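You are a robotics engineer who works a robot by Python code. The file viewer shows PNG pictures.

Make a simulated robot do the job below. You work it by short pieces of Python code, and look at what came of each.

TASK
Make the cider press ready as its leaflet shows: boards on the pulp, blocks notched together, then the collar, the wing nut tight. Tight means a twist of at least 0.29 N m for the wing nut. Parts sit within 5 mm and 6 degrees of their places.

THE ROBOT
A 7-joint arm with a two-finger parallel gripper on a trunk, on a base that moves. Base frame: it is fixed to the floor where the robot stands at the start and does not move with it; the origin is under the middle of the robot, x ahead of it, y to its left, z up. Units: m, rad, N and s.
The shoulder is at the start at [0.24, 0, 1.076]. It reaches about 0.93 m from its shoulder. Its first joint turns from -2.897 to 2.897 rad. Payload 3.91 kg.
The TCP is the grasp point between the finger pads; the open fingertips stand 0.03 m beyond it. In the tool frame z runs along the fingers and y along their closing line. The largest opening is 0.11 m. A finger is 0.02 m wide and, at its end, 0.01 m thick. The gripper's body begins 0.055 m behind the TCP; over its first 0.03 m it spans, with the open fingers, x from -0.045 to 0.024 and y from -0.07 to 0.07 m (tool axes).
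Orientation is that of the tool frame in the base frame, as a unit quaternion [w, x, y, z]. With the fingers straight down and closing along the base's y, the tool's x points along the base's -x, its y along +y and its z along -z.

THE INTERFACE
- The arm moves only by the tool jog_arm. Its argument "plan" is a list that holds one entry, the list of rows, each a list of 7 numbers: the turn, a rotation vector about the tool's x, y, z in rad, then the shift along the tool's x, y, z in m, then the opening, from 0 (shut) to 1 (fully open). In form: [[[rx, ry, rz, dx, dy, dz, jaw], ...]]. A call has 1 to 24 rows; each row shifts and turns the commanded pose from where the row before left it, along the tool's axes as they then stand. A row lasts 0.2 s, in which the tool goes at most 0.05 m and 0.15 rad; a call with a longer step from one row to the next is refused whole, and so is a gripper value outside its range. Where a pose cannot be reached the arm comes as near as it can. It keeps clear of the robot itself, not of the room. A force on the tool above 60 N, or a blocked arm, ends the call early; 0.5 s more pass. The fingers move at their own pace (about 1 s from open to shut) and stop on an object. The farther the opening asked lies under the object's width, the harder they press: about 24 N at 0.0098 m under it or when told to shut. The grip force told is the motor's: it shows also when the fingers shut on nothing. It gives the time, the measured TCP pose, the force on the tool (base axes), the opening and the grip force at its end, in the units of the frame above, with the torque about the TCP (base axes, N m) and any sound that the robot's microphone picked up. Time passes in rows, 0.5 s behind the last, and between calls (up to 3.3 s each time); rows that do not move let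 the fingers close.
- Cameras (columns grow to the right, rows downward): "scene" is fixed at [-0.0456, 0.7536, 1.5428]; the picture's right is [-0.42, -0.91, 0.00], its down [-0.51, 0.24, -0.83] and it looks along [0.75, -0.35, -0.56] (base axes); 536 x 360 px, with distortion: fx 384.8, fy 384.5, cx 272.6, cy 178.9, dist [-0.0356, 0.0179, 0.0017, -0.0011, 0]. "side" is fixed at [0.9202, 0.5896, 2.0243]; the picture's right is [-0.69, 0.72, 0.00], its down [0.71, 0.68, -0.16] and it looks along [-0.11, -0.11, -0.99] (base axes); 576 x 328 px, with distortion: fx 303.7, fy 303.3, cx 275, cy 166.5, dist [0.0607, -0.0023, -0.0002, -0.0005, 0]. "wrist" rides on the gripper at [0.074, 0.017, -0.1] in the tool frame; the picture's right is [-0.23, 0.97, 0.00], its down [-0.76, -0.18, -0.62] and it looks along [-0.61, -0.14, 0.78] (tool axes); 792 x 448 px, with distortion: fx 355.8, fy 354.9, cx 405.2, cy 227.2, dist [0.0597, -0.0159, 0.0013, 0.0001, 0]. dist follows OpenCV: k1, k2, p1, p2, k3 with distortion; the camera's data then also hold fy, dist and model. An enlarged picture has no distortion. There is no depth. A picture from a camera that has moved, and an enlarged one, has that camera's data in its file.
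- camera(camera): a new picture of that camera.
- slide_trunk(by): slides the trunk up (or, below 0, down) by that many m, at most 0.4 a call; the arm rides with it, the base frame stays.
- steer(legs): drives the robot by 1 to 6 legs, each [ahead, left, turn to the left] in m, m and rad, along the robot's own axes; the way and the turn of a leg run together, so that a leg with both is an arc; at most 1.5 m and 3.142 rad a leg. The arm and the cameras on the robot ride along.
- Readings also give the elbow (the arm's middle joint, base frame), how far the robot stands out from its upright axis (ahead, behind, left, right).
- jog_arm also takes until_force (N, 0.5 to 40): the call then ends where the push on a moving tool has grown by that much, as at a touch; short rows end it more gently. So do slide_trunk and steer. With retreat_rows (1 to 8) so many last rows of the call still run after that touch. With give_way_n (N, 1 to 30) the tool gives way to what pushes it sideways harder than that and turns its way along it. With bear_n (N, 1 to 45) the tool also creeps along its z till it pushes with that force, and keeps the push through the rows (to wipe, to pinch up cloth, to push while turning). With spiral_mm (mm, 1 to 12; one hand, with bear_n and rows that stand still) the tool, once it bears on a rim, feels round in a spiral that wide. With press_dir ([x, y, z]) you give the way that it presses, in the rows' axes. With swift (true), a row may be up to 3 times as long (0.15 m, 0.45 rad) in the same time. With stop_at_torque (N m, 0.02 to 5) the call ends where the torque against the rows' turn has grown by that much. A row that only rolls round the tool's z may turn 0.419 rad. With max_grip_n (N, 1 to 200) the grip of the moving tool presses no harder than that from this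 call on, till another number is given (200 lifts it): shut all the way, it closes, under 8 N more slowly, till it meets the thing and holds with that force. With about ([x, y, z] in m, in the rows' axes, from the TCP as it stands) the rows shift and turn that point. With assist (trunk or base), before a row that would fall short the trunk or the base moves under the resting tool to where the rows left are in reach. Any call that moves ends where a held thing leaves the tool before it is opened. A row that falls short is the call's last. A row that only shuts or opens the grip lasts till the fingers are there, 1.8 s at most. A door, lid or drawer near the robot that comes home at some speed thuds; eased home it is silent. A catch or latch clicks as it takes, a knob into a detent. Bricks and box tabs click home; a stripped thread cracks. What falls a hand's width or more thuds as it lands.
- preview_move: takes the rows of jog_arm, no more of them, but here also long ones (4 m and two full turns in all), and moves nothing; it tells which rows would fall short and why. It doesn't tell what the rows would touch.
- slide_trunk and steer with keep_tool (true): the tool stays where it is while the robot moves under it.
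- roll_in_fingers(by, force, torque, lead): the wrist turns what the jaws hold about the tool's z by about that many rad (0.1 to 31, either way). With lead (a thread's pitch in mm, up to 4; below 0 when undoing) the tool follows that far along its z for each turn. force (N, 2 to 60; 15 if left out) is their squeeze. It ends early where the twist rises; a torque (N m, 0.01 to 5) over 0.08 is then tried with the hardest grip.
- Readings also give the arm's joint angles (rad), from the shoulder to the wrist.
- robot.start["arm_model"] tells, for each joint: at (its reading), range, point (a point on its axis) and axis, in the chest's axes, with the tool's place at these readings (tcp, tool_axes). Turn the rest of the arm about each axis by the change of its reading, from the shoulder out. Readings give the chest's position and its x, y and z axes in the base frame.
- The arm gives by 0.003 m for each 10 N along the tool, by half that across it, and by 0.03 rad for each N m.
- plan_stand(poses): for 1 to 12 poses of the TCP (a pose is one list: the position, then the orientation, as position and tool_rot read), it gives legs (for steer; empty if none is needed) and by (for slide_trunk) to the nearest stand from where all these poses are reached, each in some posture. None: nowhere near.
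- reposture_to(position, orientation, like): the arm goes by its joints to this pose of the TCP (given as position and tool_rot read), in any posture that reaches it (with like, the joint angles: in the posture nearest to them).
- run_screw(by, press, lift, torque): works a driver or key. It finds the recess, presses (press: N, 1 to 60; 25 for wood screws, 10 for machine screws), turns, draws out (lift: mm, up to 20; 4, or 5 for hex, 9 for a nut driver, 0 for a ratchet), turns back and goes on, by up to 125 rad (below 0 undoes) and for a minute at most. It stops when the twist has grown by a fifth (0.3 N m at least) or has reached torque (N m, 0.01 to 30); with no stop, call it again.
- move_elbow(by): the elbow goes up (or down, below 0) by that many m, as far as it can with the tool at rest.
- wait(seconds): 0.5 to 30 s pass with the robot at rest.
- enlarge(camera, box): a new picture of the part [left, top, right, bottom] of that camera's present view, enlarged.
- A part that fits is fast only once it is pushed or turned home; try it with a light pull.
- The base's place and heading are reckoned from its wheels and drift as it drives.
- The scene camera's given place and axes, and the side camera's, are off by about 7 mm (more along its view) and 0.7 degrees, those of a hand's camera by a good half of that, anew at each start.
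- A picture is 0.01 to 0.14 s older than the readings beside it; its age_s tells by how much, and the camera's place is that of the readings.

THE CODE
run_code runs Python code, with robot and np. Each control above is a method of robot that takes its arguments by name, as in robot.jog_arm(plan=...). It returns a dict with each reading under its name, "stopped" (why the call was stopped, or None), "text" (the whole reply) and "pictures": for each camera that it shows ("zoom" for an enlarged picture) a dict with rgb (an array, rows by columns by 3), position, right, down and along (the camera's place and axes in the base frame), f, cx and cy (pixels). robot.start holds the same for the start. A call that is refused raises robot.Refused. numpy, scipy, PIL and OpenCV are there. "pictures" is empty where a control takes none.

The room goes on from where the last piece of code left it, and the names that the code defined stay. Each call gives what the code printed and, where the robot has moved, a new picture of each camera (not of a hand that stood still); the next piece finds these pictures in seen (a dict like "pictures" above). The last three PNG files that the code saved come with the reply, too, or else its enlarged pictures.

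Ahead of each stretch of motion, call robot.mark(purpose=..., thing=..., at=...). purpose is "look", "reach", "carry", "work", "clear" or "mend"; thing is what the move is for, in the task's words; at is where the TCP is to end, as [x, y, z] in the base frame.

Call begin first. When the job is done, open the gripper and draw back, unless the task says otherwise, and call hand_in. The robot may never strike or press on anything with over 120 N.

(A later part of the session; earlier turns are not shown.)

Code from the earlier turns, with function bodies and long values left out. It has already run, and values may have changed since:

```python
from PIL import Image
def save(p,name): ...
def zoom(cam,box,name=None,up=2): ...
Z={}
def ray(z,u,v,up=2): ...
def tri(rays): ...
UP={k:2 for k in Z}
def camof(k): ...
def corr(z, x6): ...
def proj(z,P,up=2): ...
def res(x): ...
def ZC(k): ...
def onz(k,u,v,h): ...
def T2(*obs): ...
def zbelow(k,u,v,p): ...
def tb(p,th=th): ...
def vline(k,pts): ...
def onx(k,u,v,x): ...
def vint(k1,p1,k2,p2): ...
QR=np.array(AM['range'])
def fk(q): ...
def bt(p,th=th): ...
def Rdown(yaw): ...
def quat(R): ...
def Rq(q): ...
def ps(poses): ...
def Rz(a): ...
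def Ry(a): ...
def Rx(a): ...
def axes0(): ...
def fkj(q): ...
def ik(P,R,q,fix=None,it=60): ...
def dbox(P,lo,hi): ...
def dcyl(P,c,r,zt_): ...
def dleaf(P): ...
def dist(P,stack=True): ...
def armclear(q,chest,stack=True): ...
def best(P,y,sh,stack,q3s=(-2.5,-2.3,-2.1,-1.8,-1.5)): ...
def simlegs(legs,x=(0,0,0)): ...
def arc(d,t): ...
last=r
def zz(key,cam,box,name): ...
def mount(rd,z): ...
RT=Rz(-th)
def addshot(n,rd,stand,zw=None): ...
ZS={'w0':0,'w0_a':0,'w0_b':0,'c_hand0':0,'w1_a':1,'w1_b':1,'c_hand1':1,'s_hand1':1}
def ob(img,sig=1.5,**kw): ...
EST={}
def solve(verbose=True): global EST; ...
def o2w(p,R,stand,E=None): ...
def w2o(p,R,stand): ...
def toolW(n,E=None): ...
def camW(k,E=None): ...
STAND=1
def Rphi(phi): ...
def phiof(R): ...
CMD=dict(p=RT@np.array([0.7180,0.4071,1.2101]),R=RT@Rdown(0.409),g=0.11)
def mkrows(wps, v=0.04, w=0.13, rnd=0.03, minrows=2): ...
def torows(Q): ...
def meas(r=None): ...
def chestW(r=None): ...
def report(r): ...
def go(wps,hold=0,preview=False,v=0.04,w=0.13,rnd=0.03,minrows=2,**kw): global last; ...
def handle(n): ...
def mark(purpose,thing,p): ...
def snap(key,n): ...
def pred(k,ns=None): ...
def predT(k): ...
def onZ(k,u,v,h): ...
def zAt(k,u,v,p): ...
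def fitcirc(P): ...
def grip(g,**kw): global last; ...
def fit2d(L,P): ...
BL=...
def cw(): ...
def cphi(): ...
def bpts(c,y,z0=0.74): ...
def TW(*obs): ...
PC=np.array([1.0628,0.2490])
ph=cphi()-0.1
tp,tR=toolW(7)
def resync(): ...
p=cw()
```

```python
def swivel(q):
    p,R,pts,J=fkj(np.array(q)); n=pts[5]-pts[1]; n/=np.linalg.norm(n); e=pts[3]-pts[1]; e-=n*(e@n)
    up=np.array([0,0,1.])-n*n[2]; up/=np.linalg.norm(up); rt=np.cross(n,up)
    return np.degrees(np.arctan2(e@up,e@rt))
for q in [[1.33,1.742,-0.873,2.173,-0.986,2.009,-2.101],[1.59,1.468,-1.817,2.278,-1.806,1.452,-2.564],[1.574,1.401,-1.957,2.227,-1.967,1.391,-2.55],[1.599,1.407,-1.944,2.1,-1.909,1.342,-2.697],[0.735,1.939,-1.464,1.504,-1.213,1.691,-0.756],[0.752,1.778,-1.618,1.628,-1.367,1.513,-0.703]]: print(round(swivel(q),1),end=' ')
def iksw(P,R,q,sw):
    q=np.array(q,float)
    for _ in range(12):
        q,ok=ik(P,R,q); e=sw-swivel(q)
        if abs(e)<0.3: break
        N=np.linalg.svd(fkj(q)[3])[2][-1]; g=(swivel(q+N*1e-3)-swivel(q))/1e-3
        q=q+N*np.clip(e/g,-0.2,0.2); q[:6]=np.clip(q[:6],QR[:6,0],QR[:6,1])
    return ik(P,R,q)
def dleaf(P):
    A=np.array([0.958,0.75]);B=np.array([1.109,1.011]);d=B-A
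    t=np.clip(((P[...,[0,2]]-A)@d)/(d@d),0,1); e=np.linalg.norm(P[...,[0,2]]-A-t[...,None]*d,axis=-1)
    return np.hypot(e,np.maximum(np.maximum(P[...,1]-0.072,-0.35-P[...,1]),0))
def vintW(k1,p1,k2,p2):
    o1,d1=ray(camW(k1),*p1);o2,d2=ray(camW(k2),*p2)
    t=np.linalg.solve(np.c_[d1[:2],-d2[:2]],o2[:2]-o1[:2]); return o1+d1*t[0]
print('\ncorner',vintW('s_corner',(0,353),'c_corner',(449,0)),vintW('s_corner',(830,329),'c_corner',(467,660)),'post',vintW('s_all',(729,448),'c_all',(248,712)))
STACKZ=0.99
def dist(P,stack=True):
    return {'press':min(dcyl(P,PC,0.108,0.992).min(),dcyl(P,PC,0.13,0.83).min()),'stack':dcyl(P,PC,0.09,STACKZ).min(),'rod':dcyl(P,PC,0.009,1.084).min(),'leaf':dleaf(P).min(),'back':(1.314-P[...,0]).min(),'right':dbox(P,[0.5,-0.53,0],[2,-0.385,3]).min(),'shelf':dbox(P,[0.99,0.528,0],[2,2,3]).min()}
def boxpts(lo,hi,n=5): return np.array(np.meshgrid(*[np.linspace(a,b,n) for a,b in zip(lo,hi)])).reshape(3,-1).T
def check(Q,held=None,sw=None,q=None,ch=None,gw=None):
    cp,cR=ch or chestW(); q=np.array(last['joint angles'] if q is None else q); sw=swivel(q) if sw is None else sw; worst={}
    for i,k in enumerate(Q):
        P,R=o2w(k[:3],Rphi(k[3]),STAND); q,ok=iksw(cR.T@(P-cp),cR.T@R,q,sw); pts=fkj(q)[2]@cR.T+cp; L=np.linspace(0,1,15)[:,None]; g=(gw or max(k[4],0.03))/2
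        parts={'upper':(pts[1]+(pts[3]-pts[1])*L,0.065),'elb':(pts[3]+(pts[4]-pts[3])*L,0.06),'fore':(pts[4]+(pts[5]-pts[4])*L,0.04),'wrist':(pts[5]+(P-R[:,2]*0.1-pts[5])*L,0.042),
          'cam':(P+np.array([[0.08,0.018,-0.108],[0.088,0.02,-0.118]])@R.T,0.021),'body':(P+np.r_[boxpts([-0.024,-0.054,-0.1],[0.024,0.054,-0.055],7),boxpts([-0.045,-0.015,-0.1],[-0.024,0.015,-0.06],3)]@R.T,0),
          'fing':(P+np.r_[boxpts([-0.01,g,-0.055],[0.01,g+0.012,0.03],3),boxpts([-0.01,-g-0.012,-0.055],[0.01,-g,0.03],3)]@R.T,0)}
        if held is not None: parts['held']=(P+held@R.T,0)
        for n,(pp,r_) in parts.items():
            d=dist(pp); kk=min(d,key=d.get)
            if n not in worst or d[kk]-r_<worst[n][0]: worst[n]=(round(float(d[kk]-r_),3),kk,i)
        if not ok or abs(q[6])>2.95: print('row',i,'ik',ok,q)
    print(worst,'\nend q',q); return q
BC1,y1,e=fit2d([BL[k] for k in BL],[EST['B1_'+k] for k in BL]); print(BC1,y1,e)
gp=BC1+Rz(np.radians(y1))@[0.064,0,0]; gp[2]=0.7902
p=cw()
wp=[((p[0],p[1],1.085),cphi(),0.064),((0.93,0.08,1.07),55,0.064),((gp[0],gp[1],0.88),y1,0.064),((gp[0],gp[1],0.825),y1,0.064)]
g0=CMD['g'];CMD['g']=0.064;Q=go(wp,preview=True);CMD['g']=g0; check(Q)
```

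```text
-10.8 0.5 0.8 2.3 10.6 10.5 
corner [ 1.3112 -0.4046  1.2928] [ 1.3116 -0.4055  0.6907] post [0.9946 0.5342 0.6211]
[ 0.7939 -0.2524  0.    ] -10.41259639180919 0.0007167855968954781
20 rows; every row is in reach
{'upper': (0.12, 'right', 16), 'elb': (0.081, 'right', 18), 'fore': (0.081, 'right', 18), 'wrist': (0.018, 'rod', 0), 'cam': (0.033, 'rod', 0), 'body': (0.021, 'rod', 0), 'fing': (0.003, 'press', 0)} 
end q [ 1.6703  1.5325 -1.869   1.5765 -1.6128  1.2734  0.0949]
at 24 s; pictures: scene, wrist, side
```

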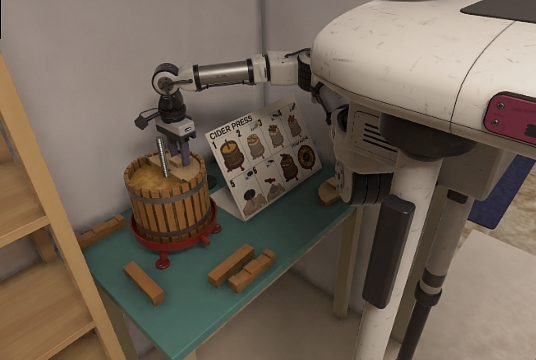

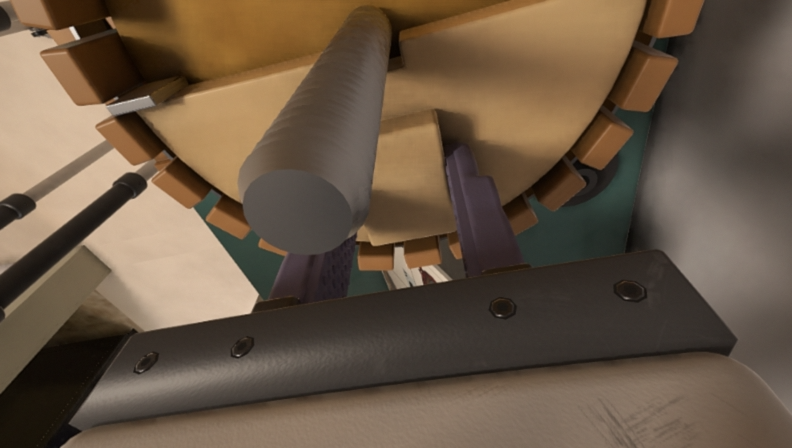

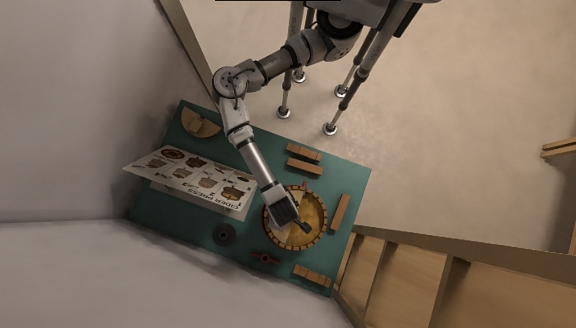

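```python
mark('clear','first board',(p[0],p[1],1.085))
grip(0.064)
mark('reach','second board',gp)
go(wp)
zz('w9_a','wrist',[170,60,640,300],'a.png'); ZS['w9_a']=9; addshot(9,last,1,Z['w9_a']); print(pred('w9_a',['B1_'+k for k in BL]))
zz('s_p9','side',[250,178,346,256],'b.png')
zz('c_p9','scene',[115,130,220,215],'c.png')
```

```text
t 25.4 p [1.0621 0.1971 1.0156] cmd [1.063  0.1956 1.0128] phi 89.59 z [ 0.  0. -1.] 
  F [ 0.3175  0.7343 -1.    ] T [ 0.0184 -0.0079 -0.02  ] grip 0.0635 0.1 
  q [0.754, 1.778, -1.618, 1.63, -1.367, 1.513, -0.703] elbow [ 0.8056 -0.0522  1.2352] chest z 1.161 stopped None ['mean force: [0.1, -0.05, 0.05]', "joints allow a turn about the tool's z of: [3.84, -2.269]"]
t 29.8 p [ 0.856  -0.2634  0.8252] cmd [ 0.8569 -0.264   0.825 ] phi -10.46 z [-0.0063 -0.0002 -1.    ] 
  F [-0.5383  0.0149  0.8   ] T [ 0.0184 -0.0079 -0.03  ] grip 0.0635 0.0 
  q [1.648, 1.595, -1.934, 1.576, -1.548, 1.213, 0.099] elbow [ 0.5269 -0.1961  1.1592] chest z 1.161 stopped None ["joints allow a turn about the tool's z of: [3.142, -2.967]"]
{'B1_c1': (698, 249), 'B1_c2': (189, 344), 'B1_h1': (476, 259), 'B1_h2': (354, 282), 'B1_h3': (302, 136), 'B1_h4': (449, 101)}
at 30 s; pictures: scene, wrist, side, a.png, b.png, c.png
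```

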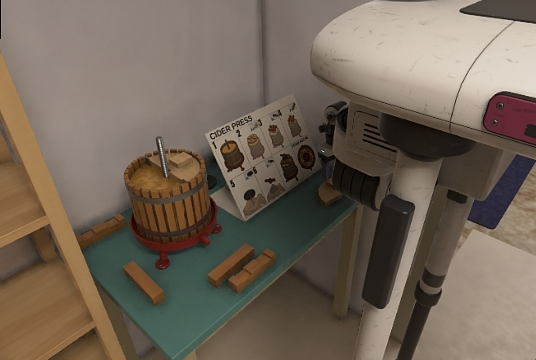

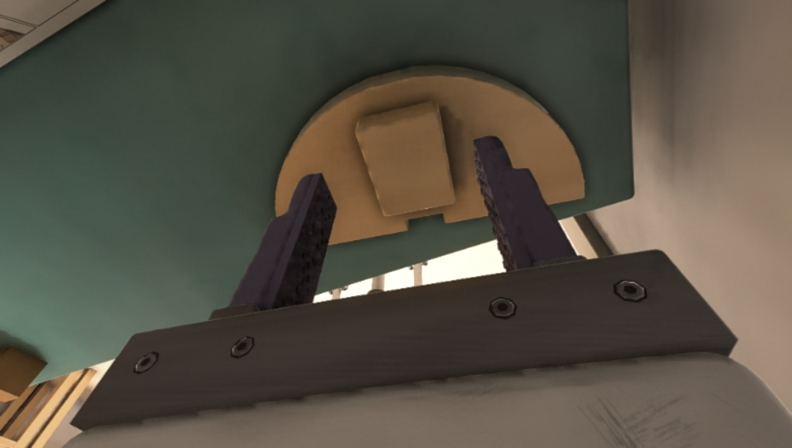

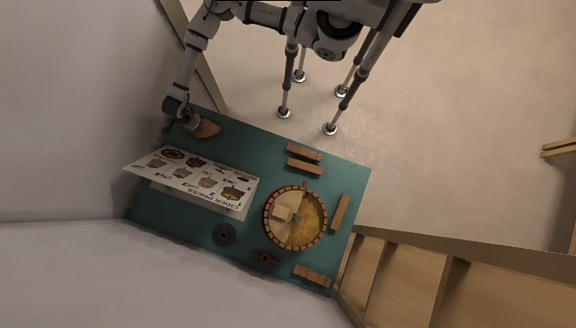

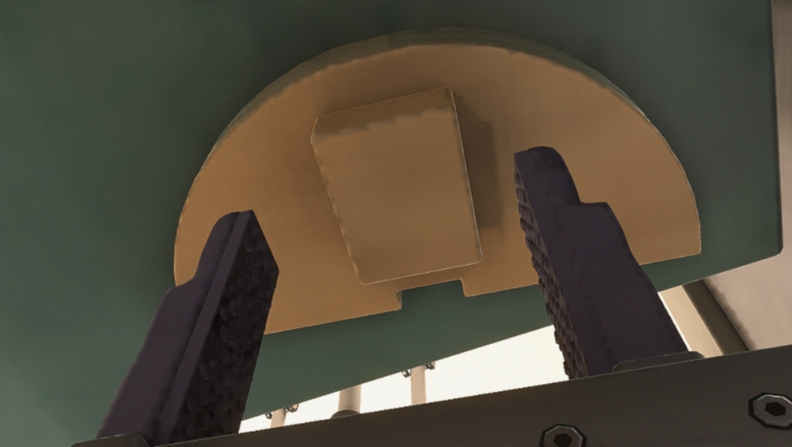

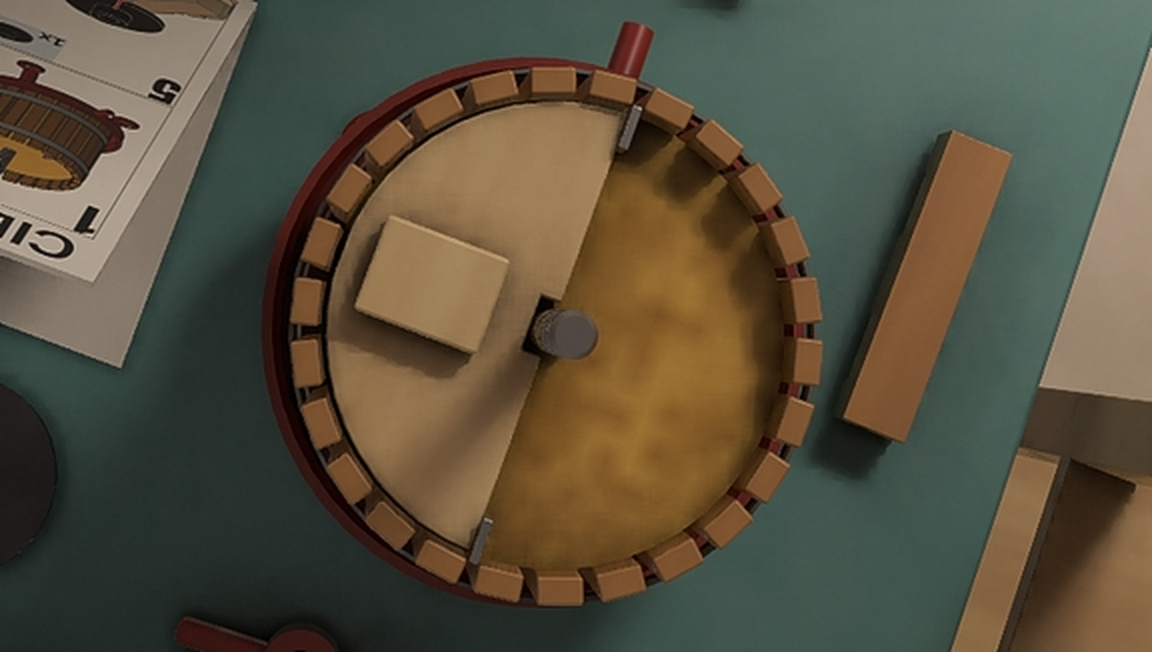

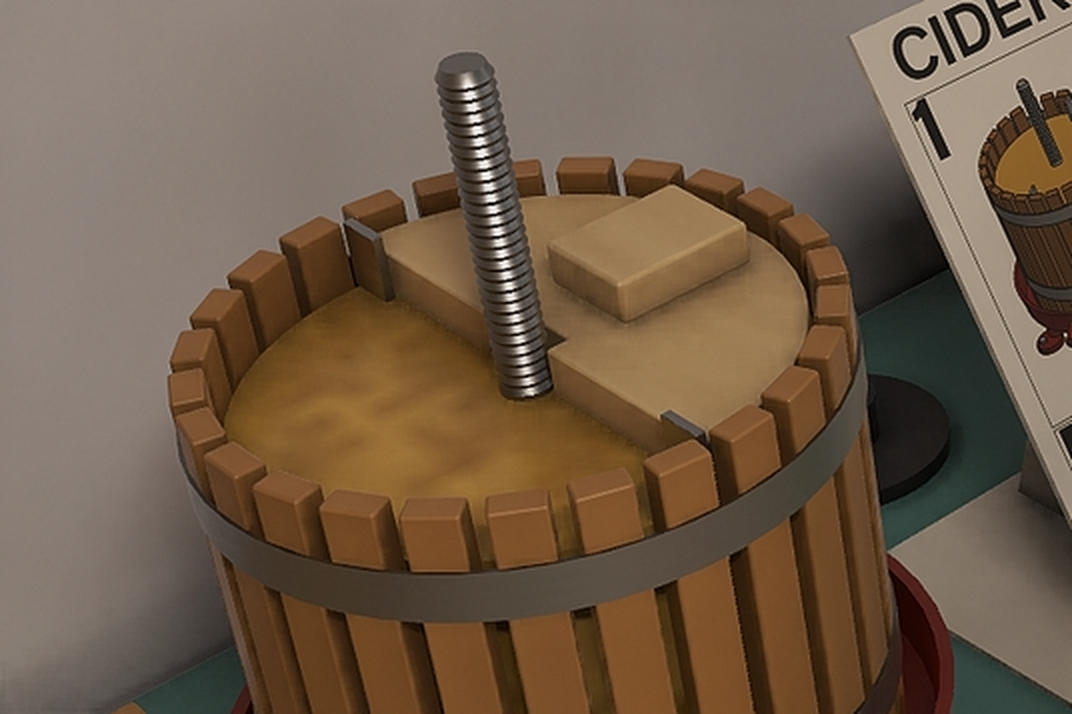

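```python
ob('w9_a',2,B1_c1=(702,253),B1_h1=(483,262),B1_h2=(361,285),B1_h3=(309,139),B1_h4=(455,104))
ob('s_p9',1.5,P2_h1=(509,260),P2_h2=(474,351),P2_h3=(355,306),P2_h4=(389,215))
ob('c_p9',1.5,P2_h1=(619,285),P2_h2=(546,246),P2_h3=(673,183),P2_h4=(748,221))
s,idx=solve(False); print(EST['cam2'],EST['st',1],EST['rod'],EST['rib1'],EST['rib2'],EST['sh',9])
print('placed board',fit2d([BL['h%d'%i] for i in(1,2,3,4)],[EST['P2_h%d'%i] for i in(1,2,3,4)]),[EST['P2_h%d'%i][2].round(4) for i in(1,2,3,4)])
BC1,y1,e=fit2d([BL[k] for k in BL],[EST['B1_'+k] for k in BL]); print(BC1,y1,e,EST['B1_h1'])
gp=BC1+Rz(np.radians(y1))@[0.064,0,0]; gp[2]=0.7905
mark('reach','second board',gp)
go([(gp,y1,0.064)],v=0.01,until_force=8)
if not last['stopped'] and abs(last['contact_force'][2])<3: grip(0)
zz('w10_a','wrist',[230,70,640,300],'a.png'); ZS['w10_a']=10; addshot(10,last,1,Z['w10_a']); print(pred('w10_a',['B1_'+k for k in BL]))
```

```text
[-0.0013  0.0005  0.003   0.0022  0.001  -0.0067] [-0.0024 -0.0033 -0.004 ] [1.0632 0.2494 1.0831] [0.9847 0.2495 0.9897] [1.1418 0.2485 0.9897] [ 0.0002 -0.0004  0.0001  0.0006  0.0005 -0.0003]
placed board (array([1.0631, 0.25  , 0.    ]), np.float64(-90.18479601496544), np.float64(0.0003948210459578743)) [np.float64(0.9982), np.float64(0.9974), np.float64(0.9987), np.float64(0.9986)]
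[ 0.7941 -0.2529  0.    ] -10.45584757240266 0.0006988928946808603 [ 0.8188 -0.2772  0.7734]
t 31.7 p [ 0.8558 -0.2638  0.7912] cmd [ 0.857  -0.2645  0.7905] phi -10.29 z [-0.0063 -0.0002 -1.    ] 
  F [0.067  0.4068 0.1   ] T [ 0.0236 -0.0211  0.    ] grip 0.0635 0.1 
  q [1.632, 1.545, -1.976, 1.534, -1.585, 1.171, 0.091] elbow [ 0.5325 -0.198   1.1361] chest z 1.161 stopped None ["joints allow a turn about the tool's z of: [2.967, -2.967]"]
t 32.9 p [ 0.8557 -0.2649  0.7913] cmd [ 0.857  -0.2645  0.7905] phi -10.40 z [-0.0038  0.0012 -1.    ] 
  F [-0.2481  0.4341 -0.2   ] T [-0.058  -0.0838 -0.03  ] grip 0.0396 24.1 
  q [1.635, 1.543, -1.974, 1.534, -1.583, 1.169, 0.084] elbow [ 0.5351 -0.1972  1.1374] chest z 1.161 stopped None ['mean force: [0.27, -0.13, 0.06]', "joints allow a turn about the tool's z of: [2.967, -2.967]"]
{'B1_c1': (730, 318), 'B1_c2': (73, 427), 'B1_h1': (442, 337), 'B1_h2': (283, 364), 'B1_h3': (210, 184), 'B1_h4': (408, 141)}
at 33 s; pictures: scene, wrist, side, a.png
```

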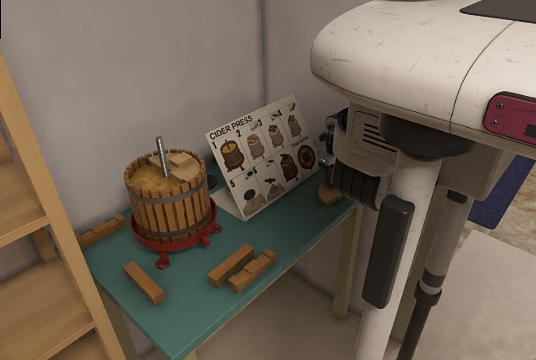

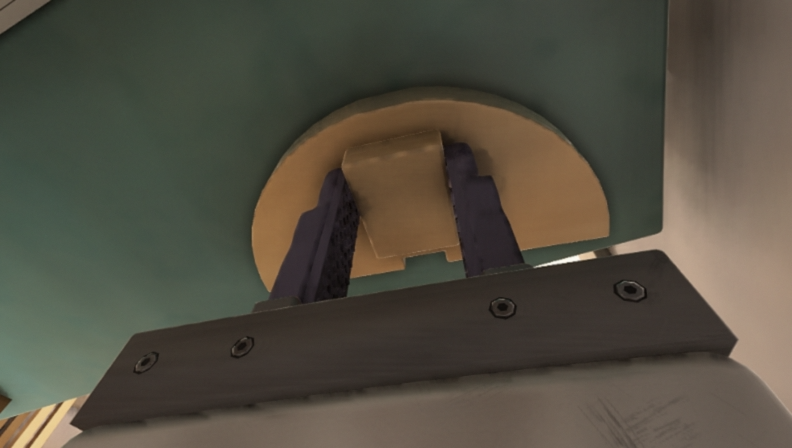

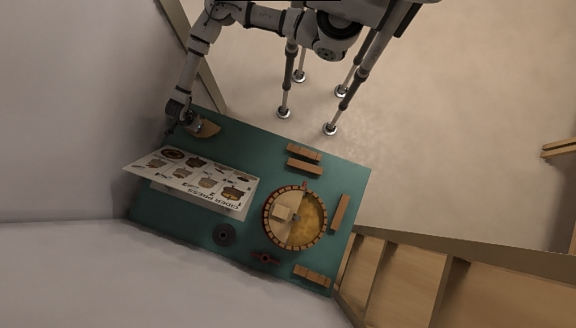

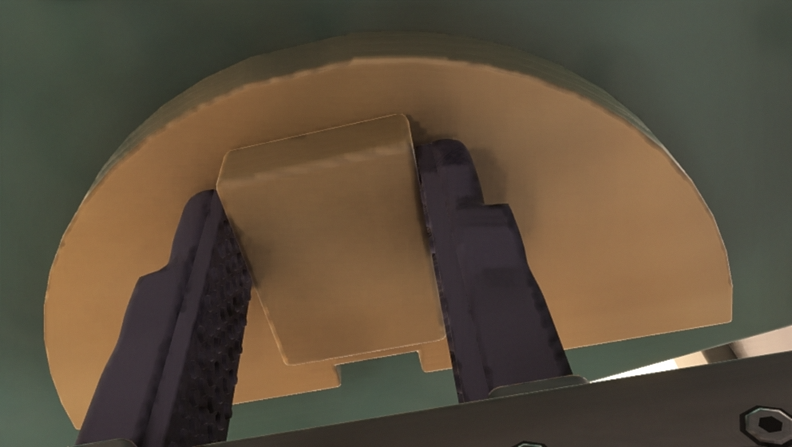

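```python
f1=fit2d([BL[k] for k in('c1','h1','h2','h3','h4')],[onZ('w10_a',733,321,0.7574)]+[onZ('w10_a',u,v,0.7735) for u,v in[(446,340),(286,367),(213,187),(412,144)]])
tp,tR=toolW(10); inh=tR.T@(f1[0]+[0,0,0.74]-tp); print(f1,phiof(tR),inh)
PC=np.array([1.0632,0.2491]); PY=-0.35
ph=90+PY; tgt=np.r_[PC,0.9645]-Rphi(ph)@inh; print(tgt)
p=cw()
wp=[((p[0],p[1]+0.003,0.85),cphi(),0),((0.90,0.0,1.145),45,0),((tgt[0],tgt[1],1.147),ph,0)]
Q=go(wp,preview=True)
an=np.linspace(-np.pi/2,np.pi/2,15); held=inh+np.r_[np.c_[0.093*np.cos(an),0.093*np.sin(an),0*an],np.c_[0*an+0.004,an/np.pi*0.186,0*an]]
check(Q,held)
mark('carry','second board',tgt)
go(wp)
snap('w11',11); addshot(11,last,1,Z['w11']); print(pred('w11',['rod','rib1','rib2']))
zz('c_hand11','scene',[95,95,215,175],'a.png'); ZS['c_hand11']=11; print(predT('c_hand11'))
zz('w11_a','wrist',[250,50,640,280],'b.png'); ZS['w11_a']=11; print(pred('w11_a',['rod','rib1','rib2','P2_h1','P2_h2']))
zz('s_hand11','side',[250,178,346,256],'c.png'); ZS['s_hand11']=11
```

```text
(array([ 0.7929, -0.2534,  0.    ]), np.float64(-10.41307813956604), np.float64(0.0006518904198249306)) -10.266181505261734 [-0.0635 -0.0001  0.0516]
[1.0637 0.3126 1.0161]
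23 rows; every row is in reach
{'upper': (0.12, 'right', 1), 'elb': (0.081, 'right', 0), 'fore': (0.082, 'right', 0), 'wrist': (0.08, 'right', 0), 'cam': (0.065, 'right', 0), 'body': (0.064, 'right', 0), 'fing': (0.033, 'rod', 19), 'held': (0.011, 'rod', 21)} 
end q [ 0.4796  1.9957 -1.5571  1.4124 -1.1523  1.6482 -0.6164]
t 38.0 p [1.0624 0.3113 1.1469] cmd [1.0637 0.3126 1.147 ] phi 89.55 z [-0.0072  0.0001 -1.    ] 
  F [-0.3771  1.1436 -2.1   ] T [ 0.0682 -0.0186  0.    ] grip 0.0396 23.6 
  q [0.48, 1.941, -1.494, 1.415, -1.21, 1.702, -0.595] elbow [0.8376 0.0407 1.2954] chest z 1.1613 stopped None ["joints allow a turn about the tool's z of: [3.665, -2.443]"]
{'rod': (427, 232), 'rib1': (331, 179), 'rib2': (521, 139)}
{'T_s1': (100, 3), 'T_s2': (140, 23), 'T_s3': (244, 74), 'T_s4': (289, 96), 'T_b1': (261, -48), 'T_b2': (303, -29), 'T_b3': (409, 19), 'T_b4': (454, 39), 'F_pp': (283, 343), 'F_pm': (362, 388), 'F_mp': (349, 317), 'F_mm': (428, 361)}
{'rod': (364, 354), 'rib1': (177, 250), 'rib2': (546, 173), 'P2_h1': (324, 286), 'P2_h2': (412, 268)}
at 38 s; pictures: scene, wrist, side, a.png, b.png, c.png
```

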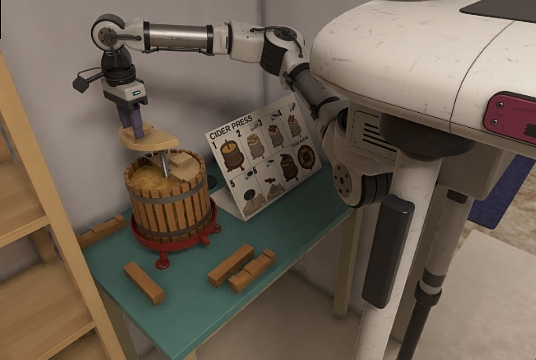

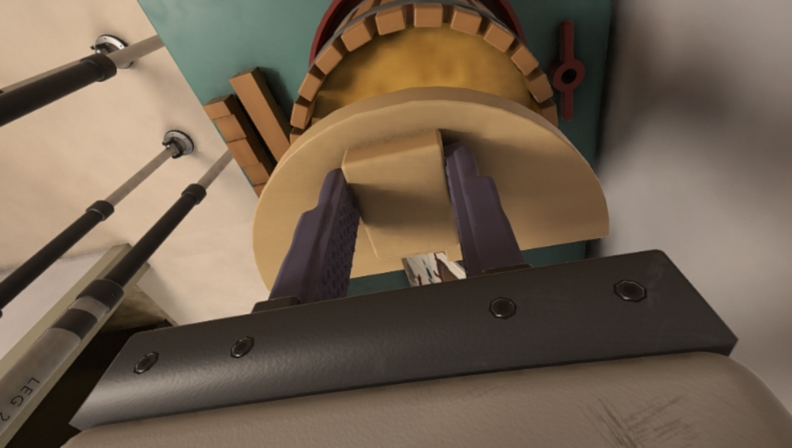

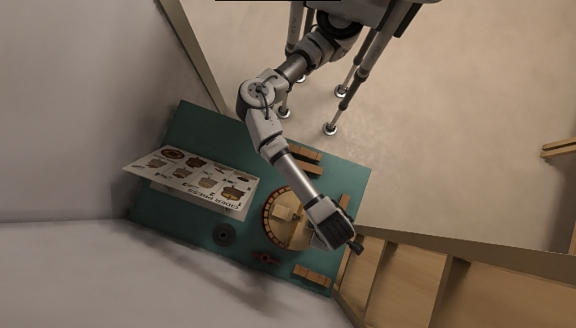

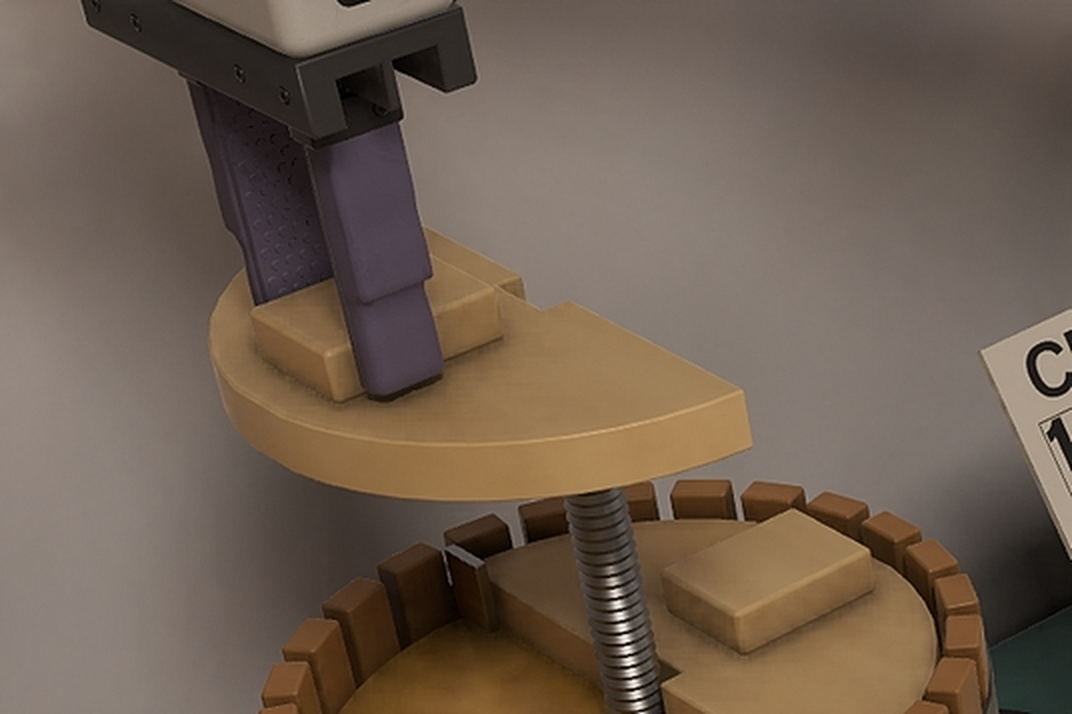

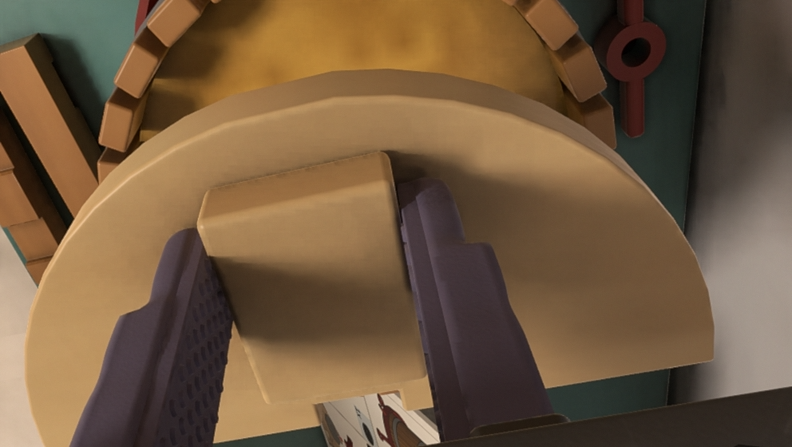

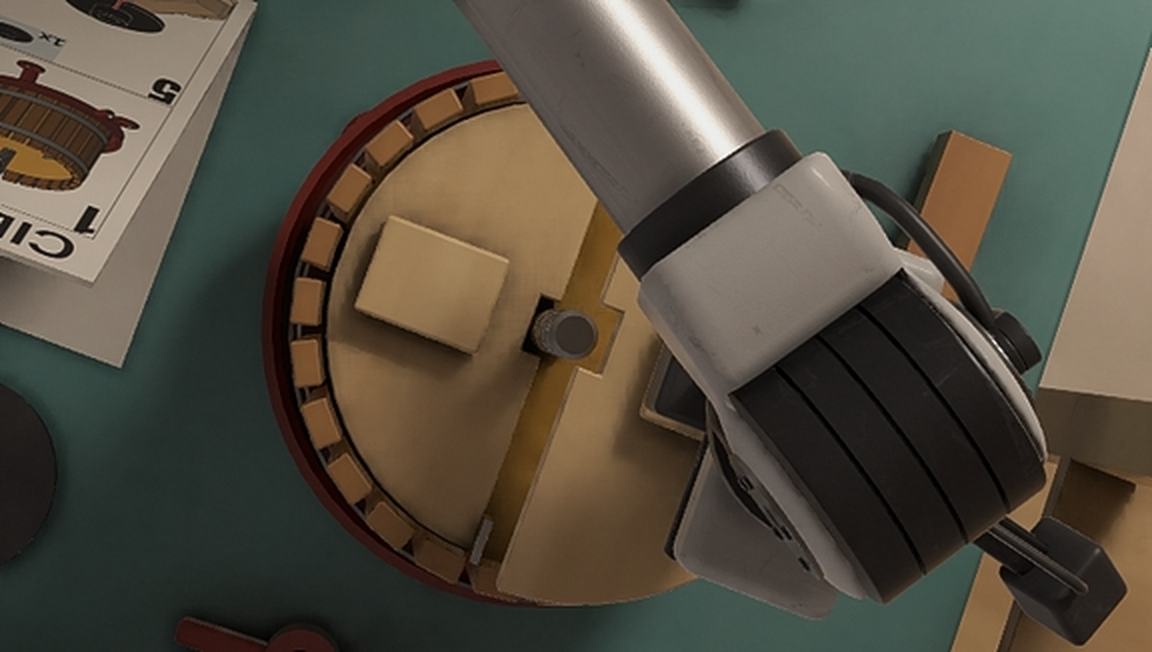

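```python
print(TW(('s_hand11',602,303),('c_hand11',570,301)),TW(('s_hand11',578,367),('c_hand11',522,278)),TW(('s_hand11',624,311),('c_hand11',542,311)))
zt_=1.1125
P=[onZ('s_hand11',495,592,zt_),onZ('c_hand11',743,389,zt_),onZ('s_hand11',602,303,zt_),onZ('s_hand11',578,367,zt_),onZ('s_hand11',624,311,zt_),onZ('s_hand11',601,375,zt_),onZ('s_hand11',638,413,zt_+0.016)]
print(np.array(P))
f=fit2d([BL['c1'],BL['c2'],(0.0036,0.012),(0.0036,-0.012),(0.012,0.012),(0.012,-0.012),BL['h1']],P); print(f,PC)
print([onZ('c_hand11',u,v,zt_+0.016) for u,v in[(496,289),(327,350),(251,309)]])
```

```text
(array([1.05  , 0.2523, 1.1136]), np.float64(0.13)) (array([1.0738, 0.252 , 1.1128]), np.float64(0.05)) (array([1.0501, 0.2608, 1.1138]), np.float64(0.28))
[[1.1561 0.251  1.1125]
 [0.9726 0.2511 1.1125]
 [1.05   0.2525 1.1125]
 [1.0739 0.252  1.1125]
 [1.0499 0.2607 1.1125]
 [1.0736 0.2605 1.1125]
 [1.0814 0.2753 1.1285]]
(array([1.0626, 0.248 , 0.    ]), np.float64(89.96030106003829), np.float64(0.002663486904554427)) [1.0632 0.2491]
[array([1.0441, 0.2766, 1.1285]), array([1.0475, 0.3259, 1.1285]), array([1.0843, 0.3264, 1.1285])]
at 38 s; pictures: none, as the robot has not moved
```

```python
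p=cw()+[0.001,0.0007,0]; ph=cphi()-0.2
go([((p[0],p[1],1.135),ph,0),((p[0],p[1],1.05),ph,0)],v=0.025,rnd=0.003)
snap('w12',12); addshot(12,last,1,Z['w12']); print(pred('w12',['rod','rib1','rib2']))
zz('c_p12','scene',[115,130,220,215],'a.png')
zz('s_p12','side',[250,178,346,256],'b.png')
```

```text
t 39.8 p [1.0645 0.3132 1.0502] cmd [1.0647 0.3133 1.05  ] phi 89.55 z [-0.0072  0.0001 -1.    ] 
  F [-0.5904  0.1463 -1.1   ] T [ 0.0709  0.0129 -0.02  ] grip 0.0396 23.8 
  q [0.496, 1.822, -1.595, 1.515, -1.314, 1.564, -0.552] elbow [0.8468 0.0277 1.2497] chest z 1.1613 stopped None ["joints allow a turn about the tool's z of: [3.665, -2.443]"]
{'rod': (434, 390), 'rib1': (304, 260), 'rib2': (559, 216)}
at 40 s; pictures: scene, wrist, side, a.png, b.png
```

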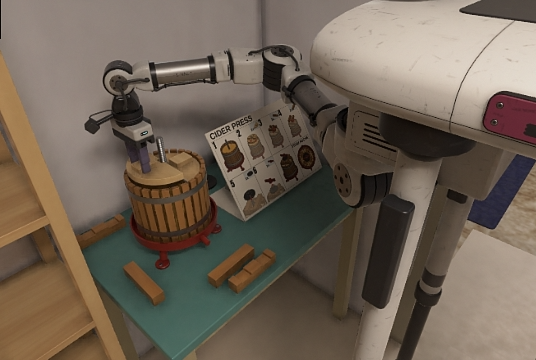

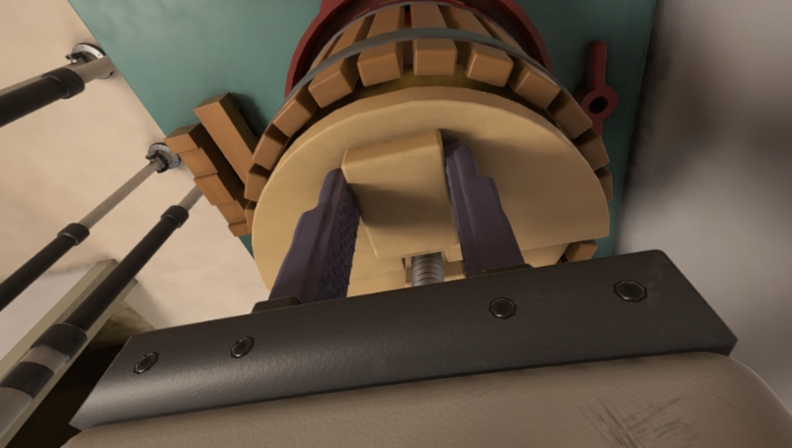

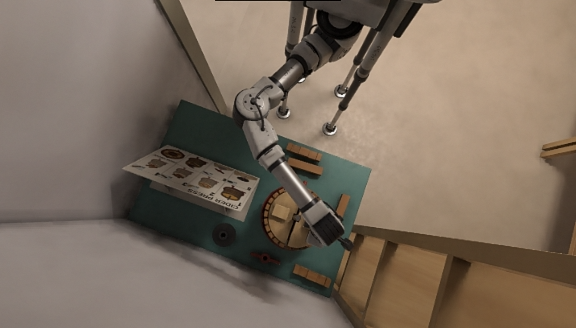

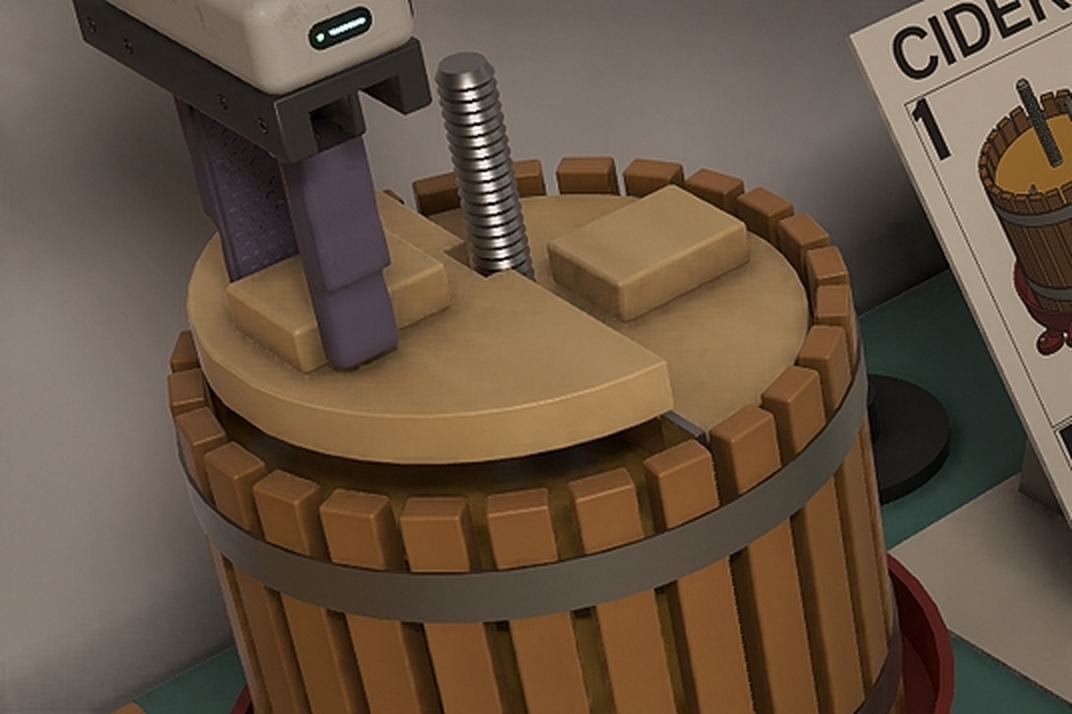

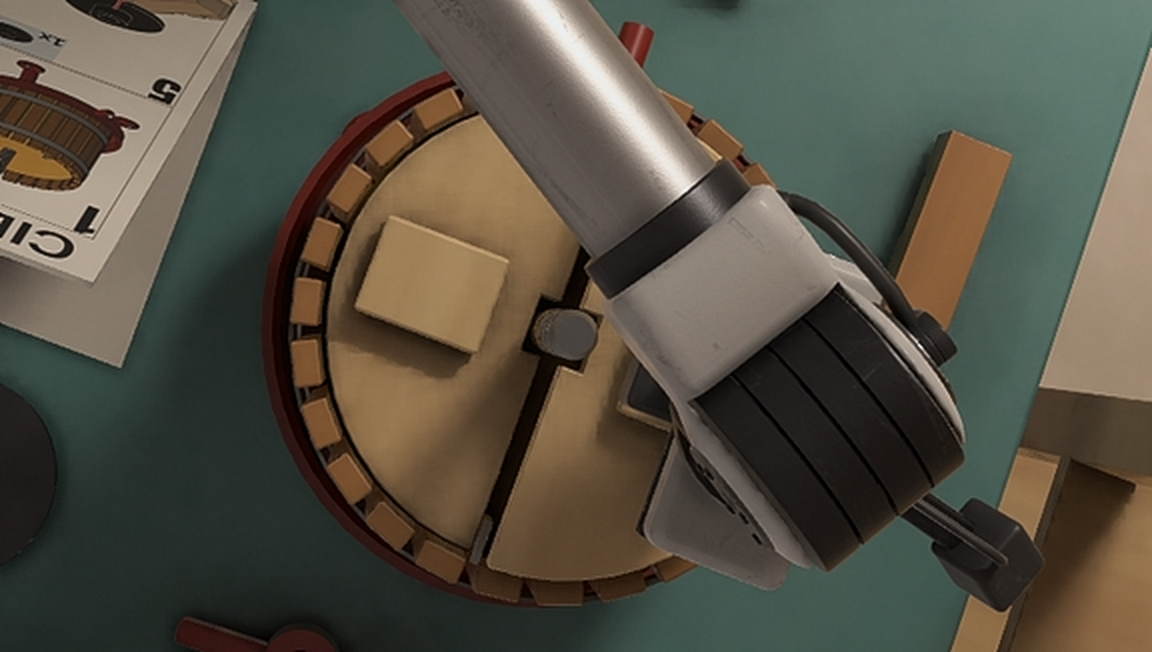

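```python
a=TW(('s_p12',581,307),('c_p12',512,268)); print(a)
zt_=a[0][2]
P=[onZ('s_p12',486,569,zt_-0.0007),onZ('c_p12',666,361,zt_+0.0006),onZ('s_p12',581,307,zt_),onZ('s_p12',559,366,zt_),onZ('s_p12',602,315,zt_),onZ('s_p12',581,373,zt_)]
print(np.array(P)); f=fit2d([BL['c1'],BL['c2'],(0.0036,0.012),(0.0036,-0.012),(0.012,0.012),(0.012,-0.012)],P); print(f,PC)
d=PC-f[0][:2]
if np.linalg.norm(d)<0.002:
    p=cw()+np.r_[d*0.7,0]
    go([((p[0],p[1],1.044),cphi(),0),((p[0],p[1],1.0135),cphi(),0)],v=0.005,rnd=0.001,until_force=5,hold=2)
    zz('c_p13','scene',[115,130,220,215],'a.png')
```

```text
(array([1.0515, 0.2531, 1.0163]), np.float64(0.0))
[[1.1577 0.2525 1.0156]
 [0.9714 0.2547 1.0169]
 [1.0515 0.2531 1.0163]
 [1.0758 0.2528 1.0163]
 [1.0516 0.2618 1.0163]
 [1.0754 0.2617 1.0163]]
(array([1.0638, 0.2497, 0.    ]), np.float64(89.34025297518585), np.float64(0.0012884006823471988)) [1.0632 0.2491]
t 42.3 p [1.0629 0.3124 1.0159] cmd [1.0643 0.3129 1.0135] phi 89.55 z [-0.0055  0.0012 -1.    ] 
  F [-0.0645  0.3547  1.7   ] T [-0.129  -0.0968 -0.02  ] grip 0.0396 24.1 
  q [0.501, 1.78, -1.637, 1.543, -1.358, 1.515, -0.539] elbow [0.8485 0.0248 1.2336] chest z 1.1614 stopped None ['mean force: [-0.09, -0.19, 2.23]', "joints allow a turn about the tool's z of: [3.665, -2.443]"]
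at 42 s; pictures: scene, wrist, side, a.png
```

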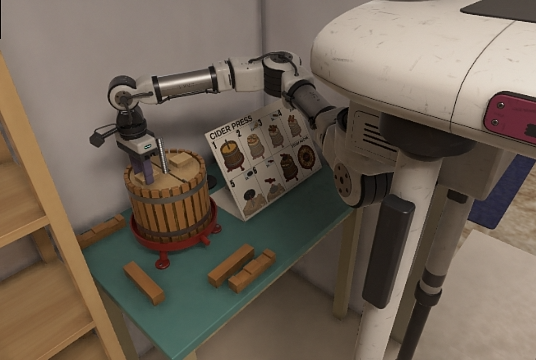

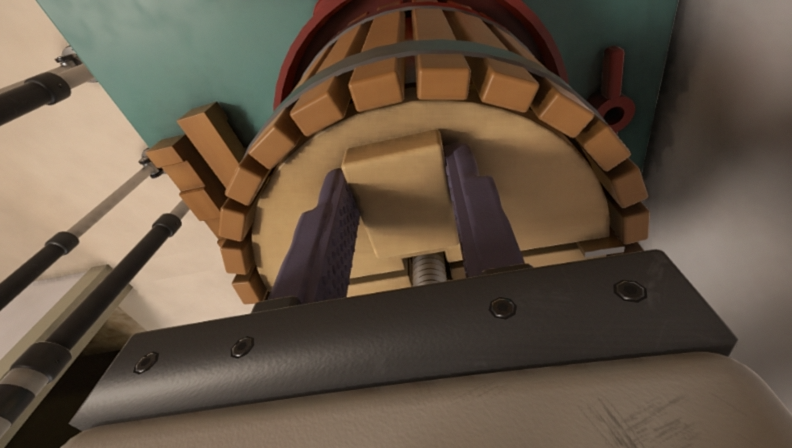

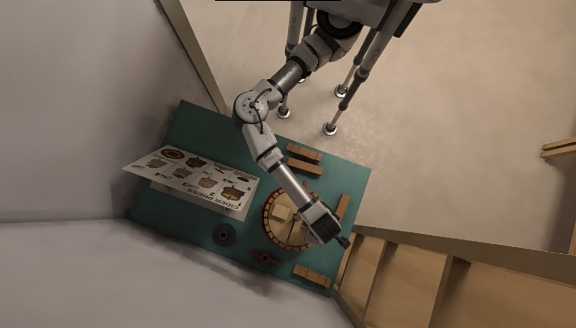

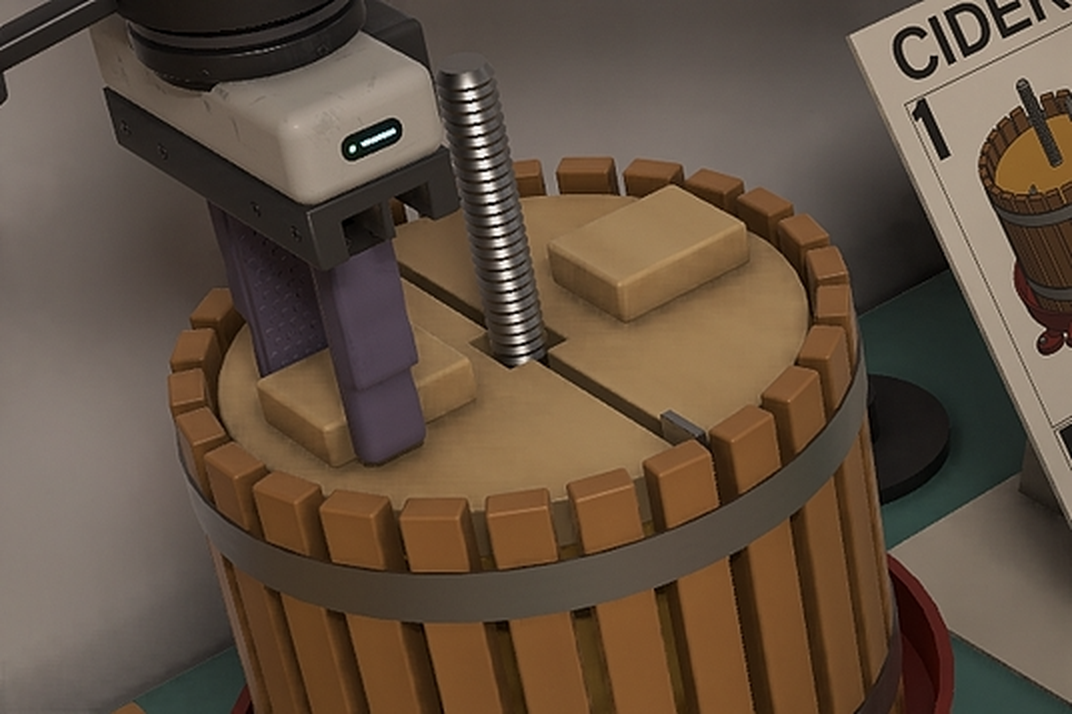

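```python
BK={'a':(-0.0158,-0.0747),'b':(-0.0158,0.0747),'c':(0.0158,0.0747),'d':(0.0158,-0.0747)}
cL1,yL1,e=fit2d([BK[k] for k in 'abcd'],[EST['L1_'+k] for k in 'abcd']); print(cL1,yL1,e,EST['L1_a'])
def onplane(k,u,v,p0,n):
    o,d=ray(camW(k),u,v,UP[k]); return o+d*((p0-o)@n)/(d@n)
RL=Rz(np.radians(yL1))
for u,v in [(471,574),(529,527),(535,542),(637,453),(640,436),(755,337),(760,353),(853,270),(857,253),(908,209),(478,666),(909,301)]:
    print((RL.T@(onplane('c_blocks',u,v,EST['L1_a'],RL[:,0])-cL1)).round(4))
cU1,yU1,e=fit2d([BK[k] for k in 'abcd'],[EST['U1_'+k] for k in 'abcd']); RU=Rz(np.radians(yU1)); print(cU1,yU1)
for u,v in [(305,554),(304,538),(406,450),(411,462),(525,360),(525,346),(616,266),(622,278)]:
    print((RU.T@(onplane('c_blocks',u,v,EST['U1_a'],RU[:,0])-cU1)).round(4))
Image.fromarray(Z['c_blocks']['rgb']).crop((240,60,470,290)).resize((1150,1150),Image.LANCZOS).save('a.png')
```

```text
[0.7912 0.2051 0.    ] 0.39078464314098665 0.00032664187418789055 [0.776  0.1304 0.7712]
[-0.0158  0.0745  0.7716]
[-0.0158  0.0562  0.7711]
[-0.0158  0.0548  0.7647]
[-0.0158  0.0212  0.7657]
[-0.0158  0.0199  0.7704]
[-0.0158 -0.0195  0.7713]
[-0.0158 -0.021   0.7646]
[-0.0158 -0.0545  0.7662]
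[-0.0158 -0.0561  0.7708]
[-0.0158 -0.075   0.7712]
[-0.0158  0.075   0.7406]
[-0.0158 -0.075   0.7391]
[0.8475 0.2292 0.    ] 2.9812179417497733
[-0.0157  0.0559  0.7406]
[-0.0157  0.0556  0.7459]
[-0.0157  0.0213  0.7456]
[-0.0157  0.0202  0.7404]
[-0.0157 -0.0203  0.7411]
[-0.0157 -0.0207  0.7457]
[-0.0157 -0.0543  0.746 ]
[-0.0157 -0.0561  0.7402]
at 42 s; pictures: a.png
```

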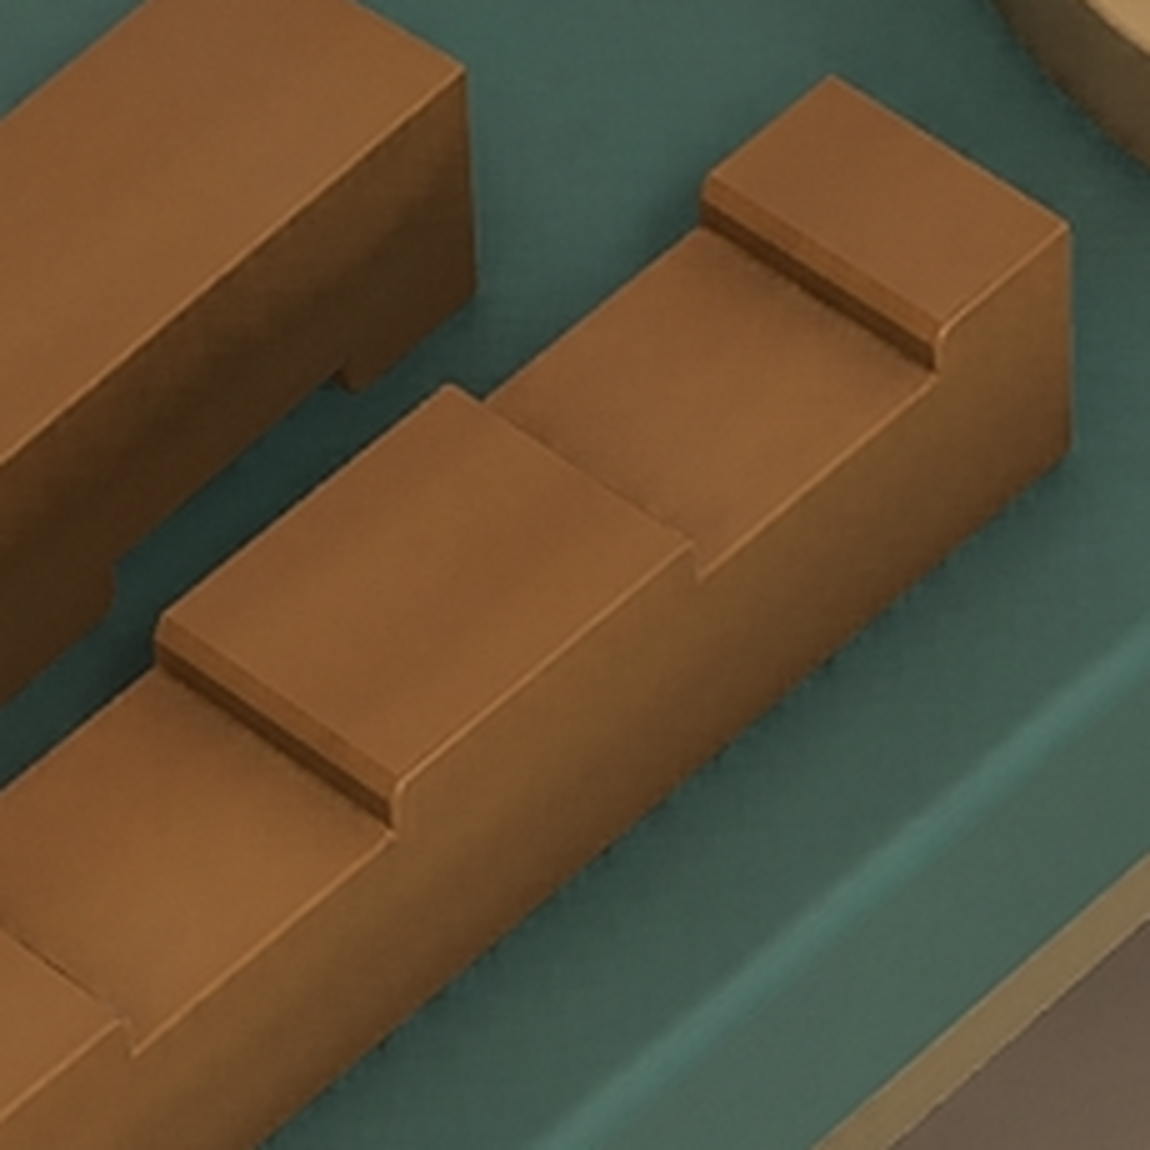

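```python
STACKZ=0.998
gp=cL1+RL@[0,-0.039,0]; gp[2]=0.7868; ph=90+yL1
p=cw()
wp=[((p[0],p[1],1.085),cphi(),0.056),((0.93,0.30,1.085),ph,0.054),((0.84,0.22,1.02),ph,0.052),((gp[0],gp[1],0.89),ph,0.05),((gp[0],gp[1],0.825),ph,0.05)]
g0=CMD['g'];CMD['g']=0.056;Q=go(wp,preview=True);CMD['g']=g0; check(Q[2:])
```

```text
16 rows; every row is in reach
{'upper': (0.159, 'right', 11), 'elb': (0.164, 'right', 11), 'fore': (0.14, 'press', 13), 'wrist': (0.071, 'rod', 0), 'cam': (0.109, 'shelf', 0), 'body': (0.058, 'rod', 0), 'fing': (0.042, 'rod', 0)} 
end q [ 1.1711  1.5928 -2.0614  2.4826 -1.9571  1.26   -0.2144]
at 42 s; pictures: scene, wrist, side
```

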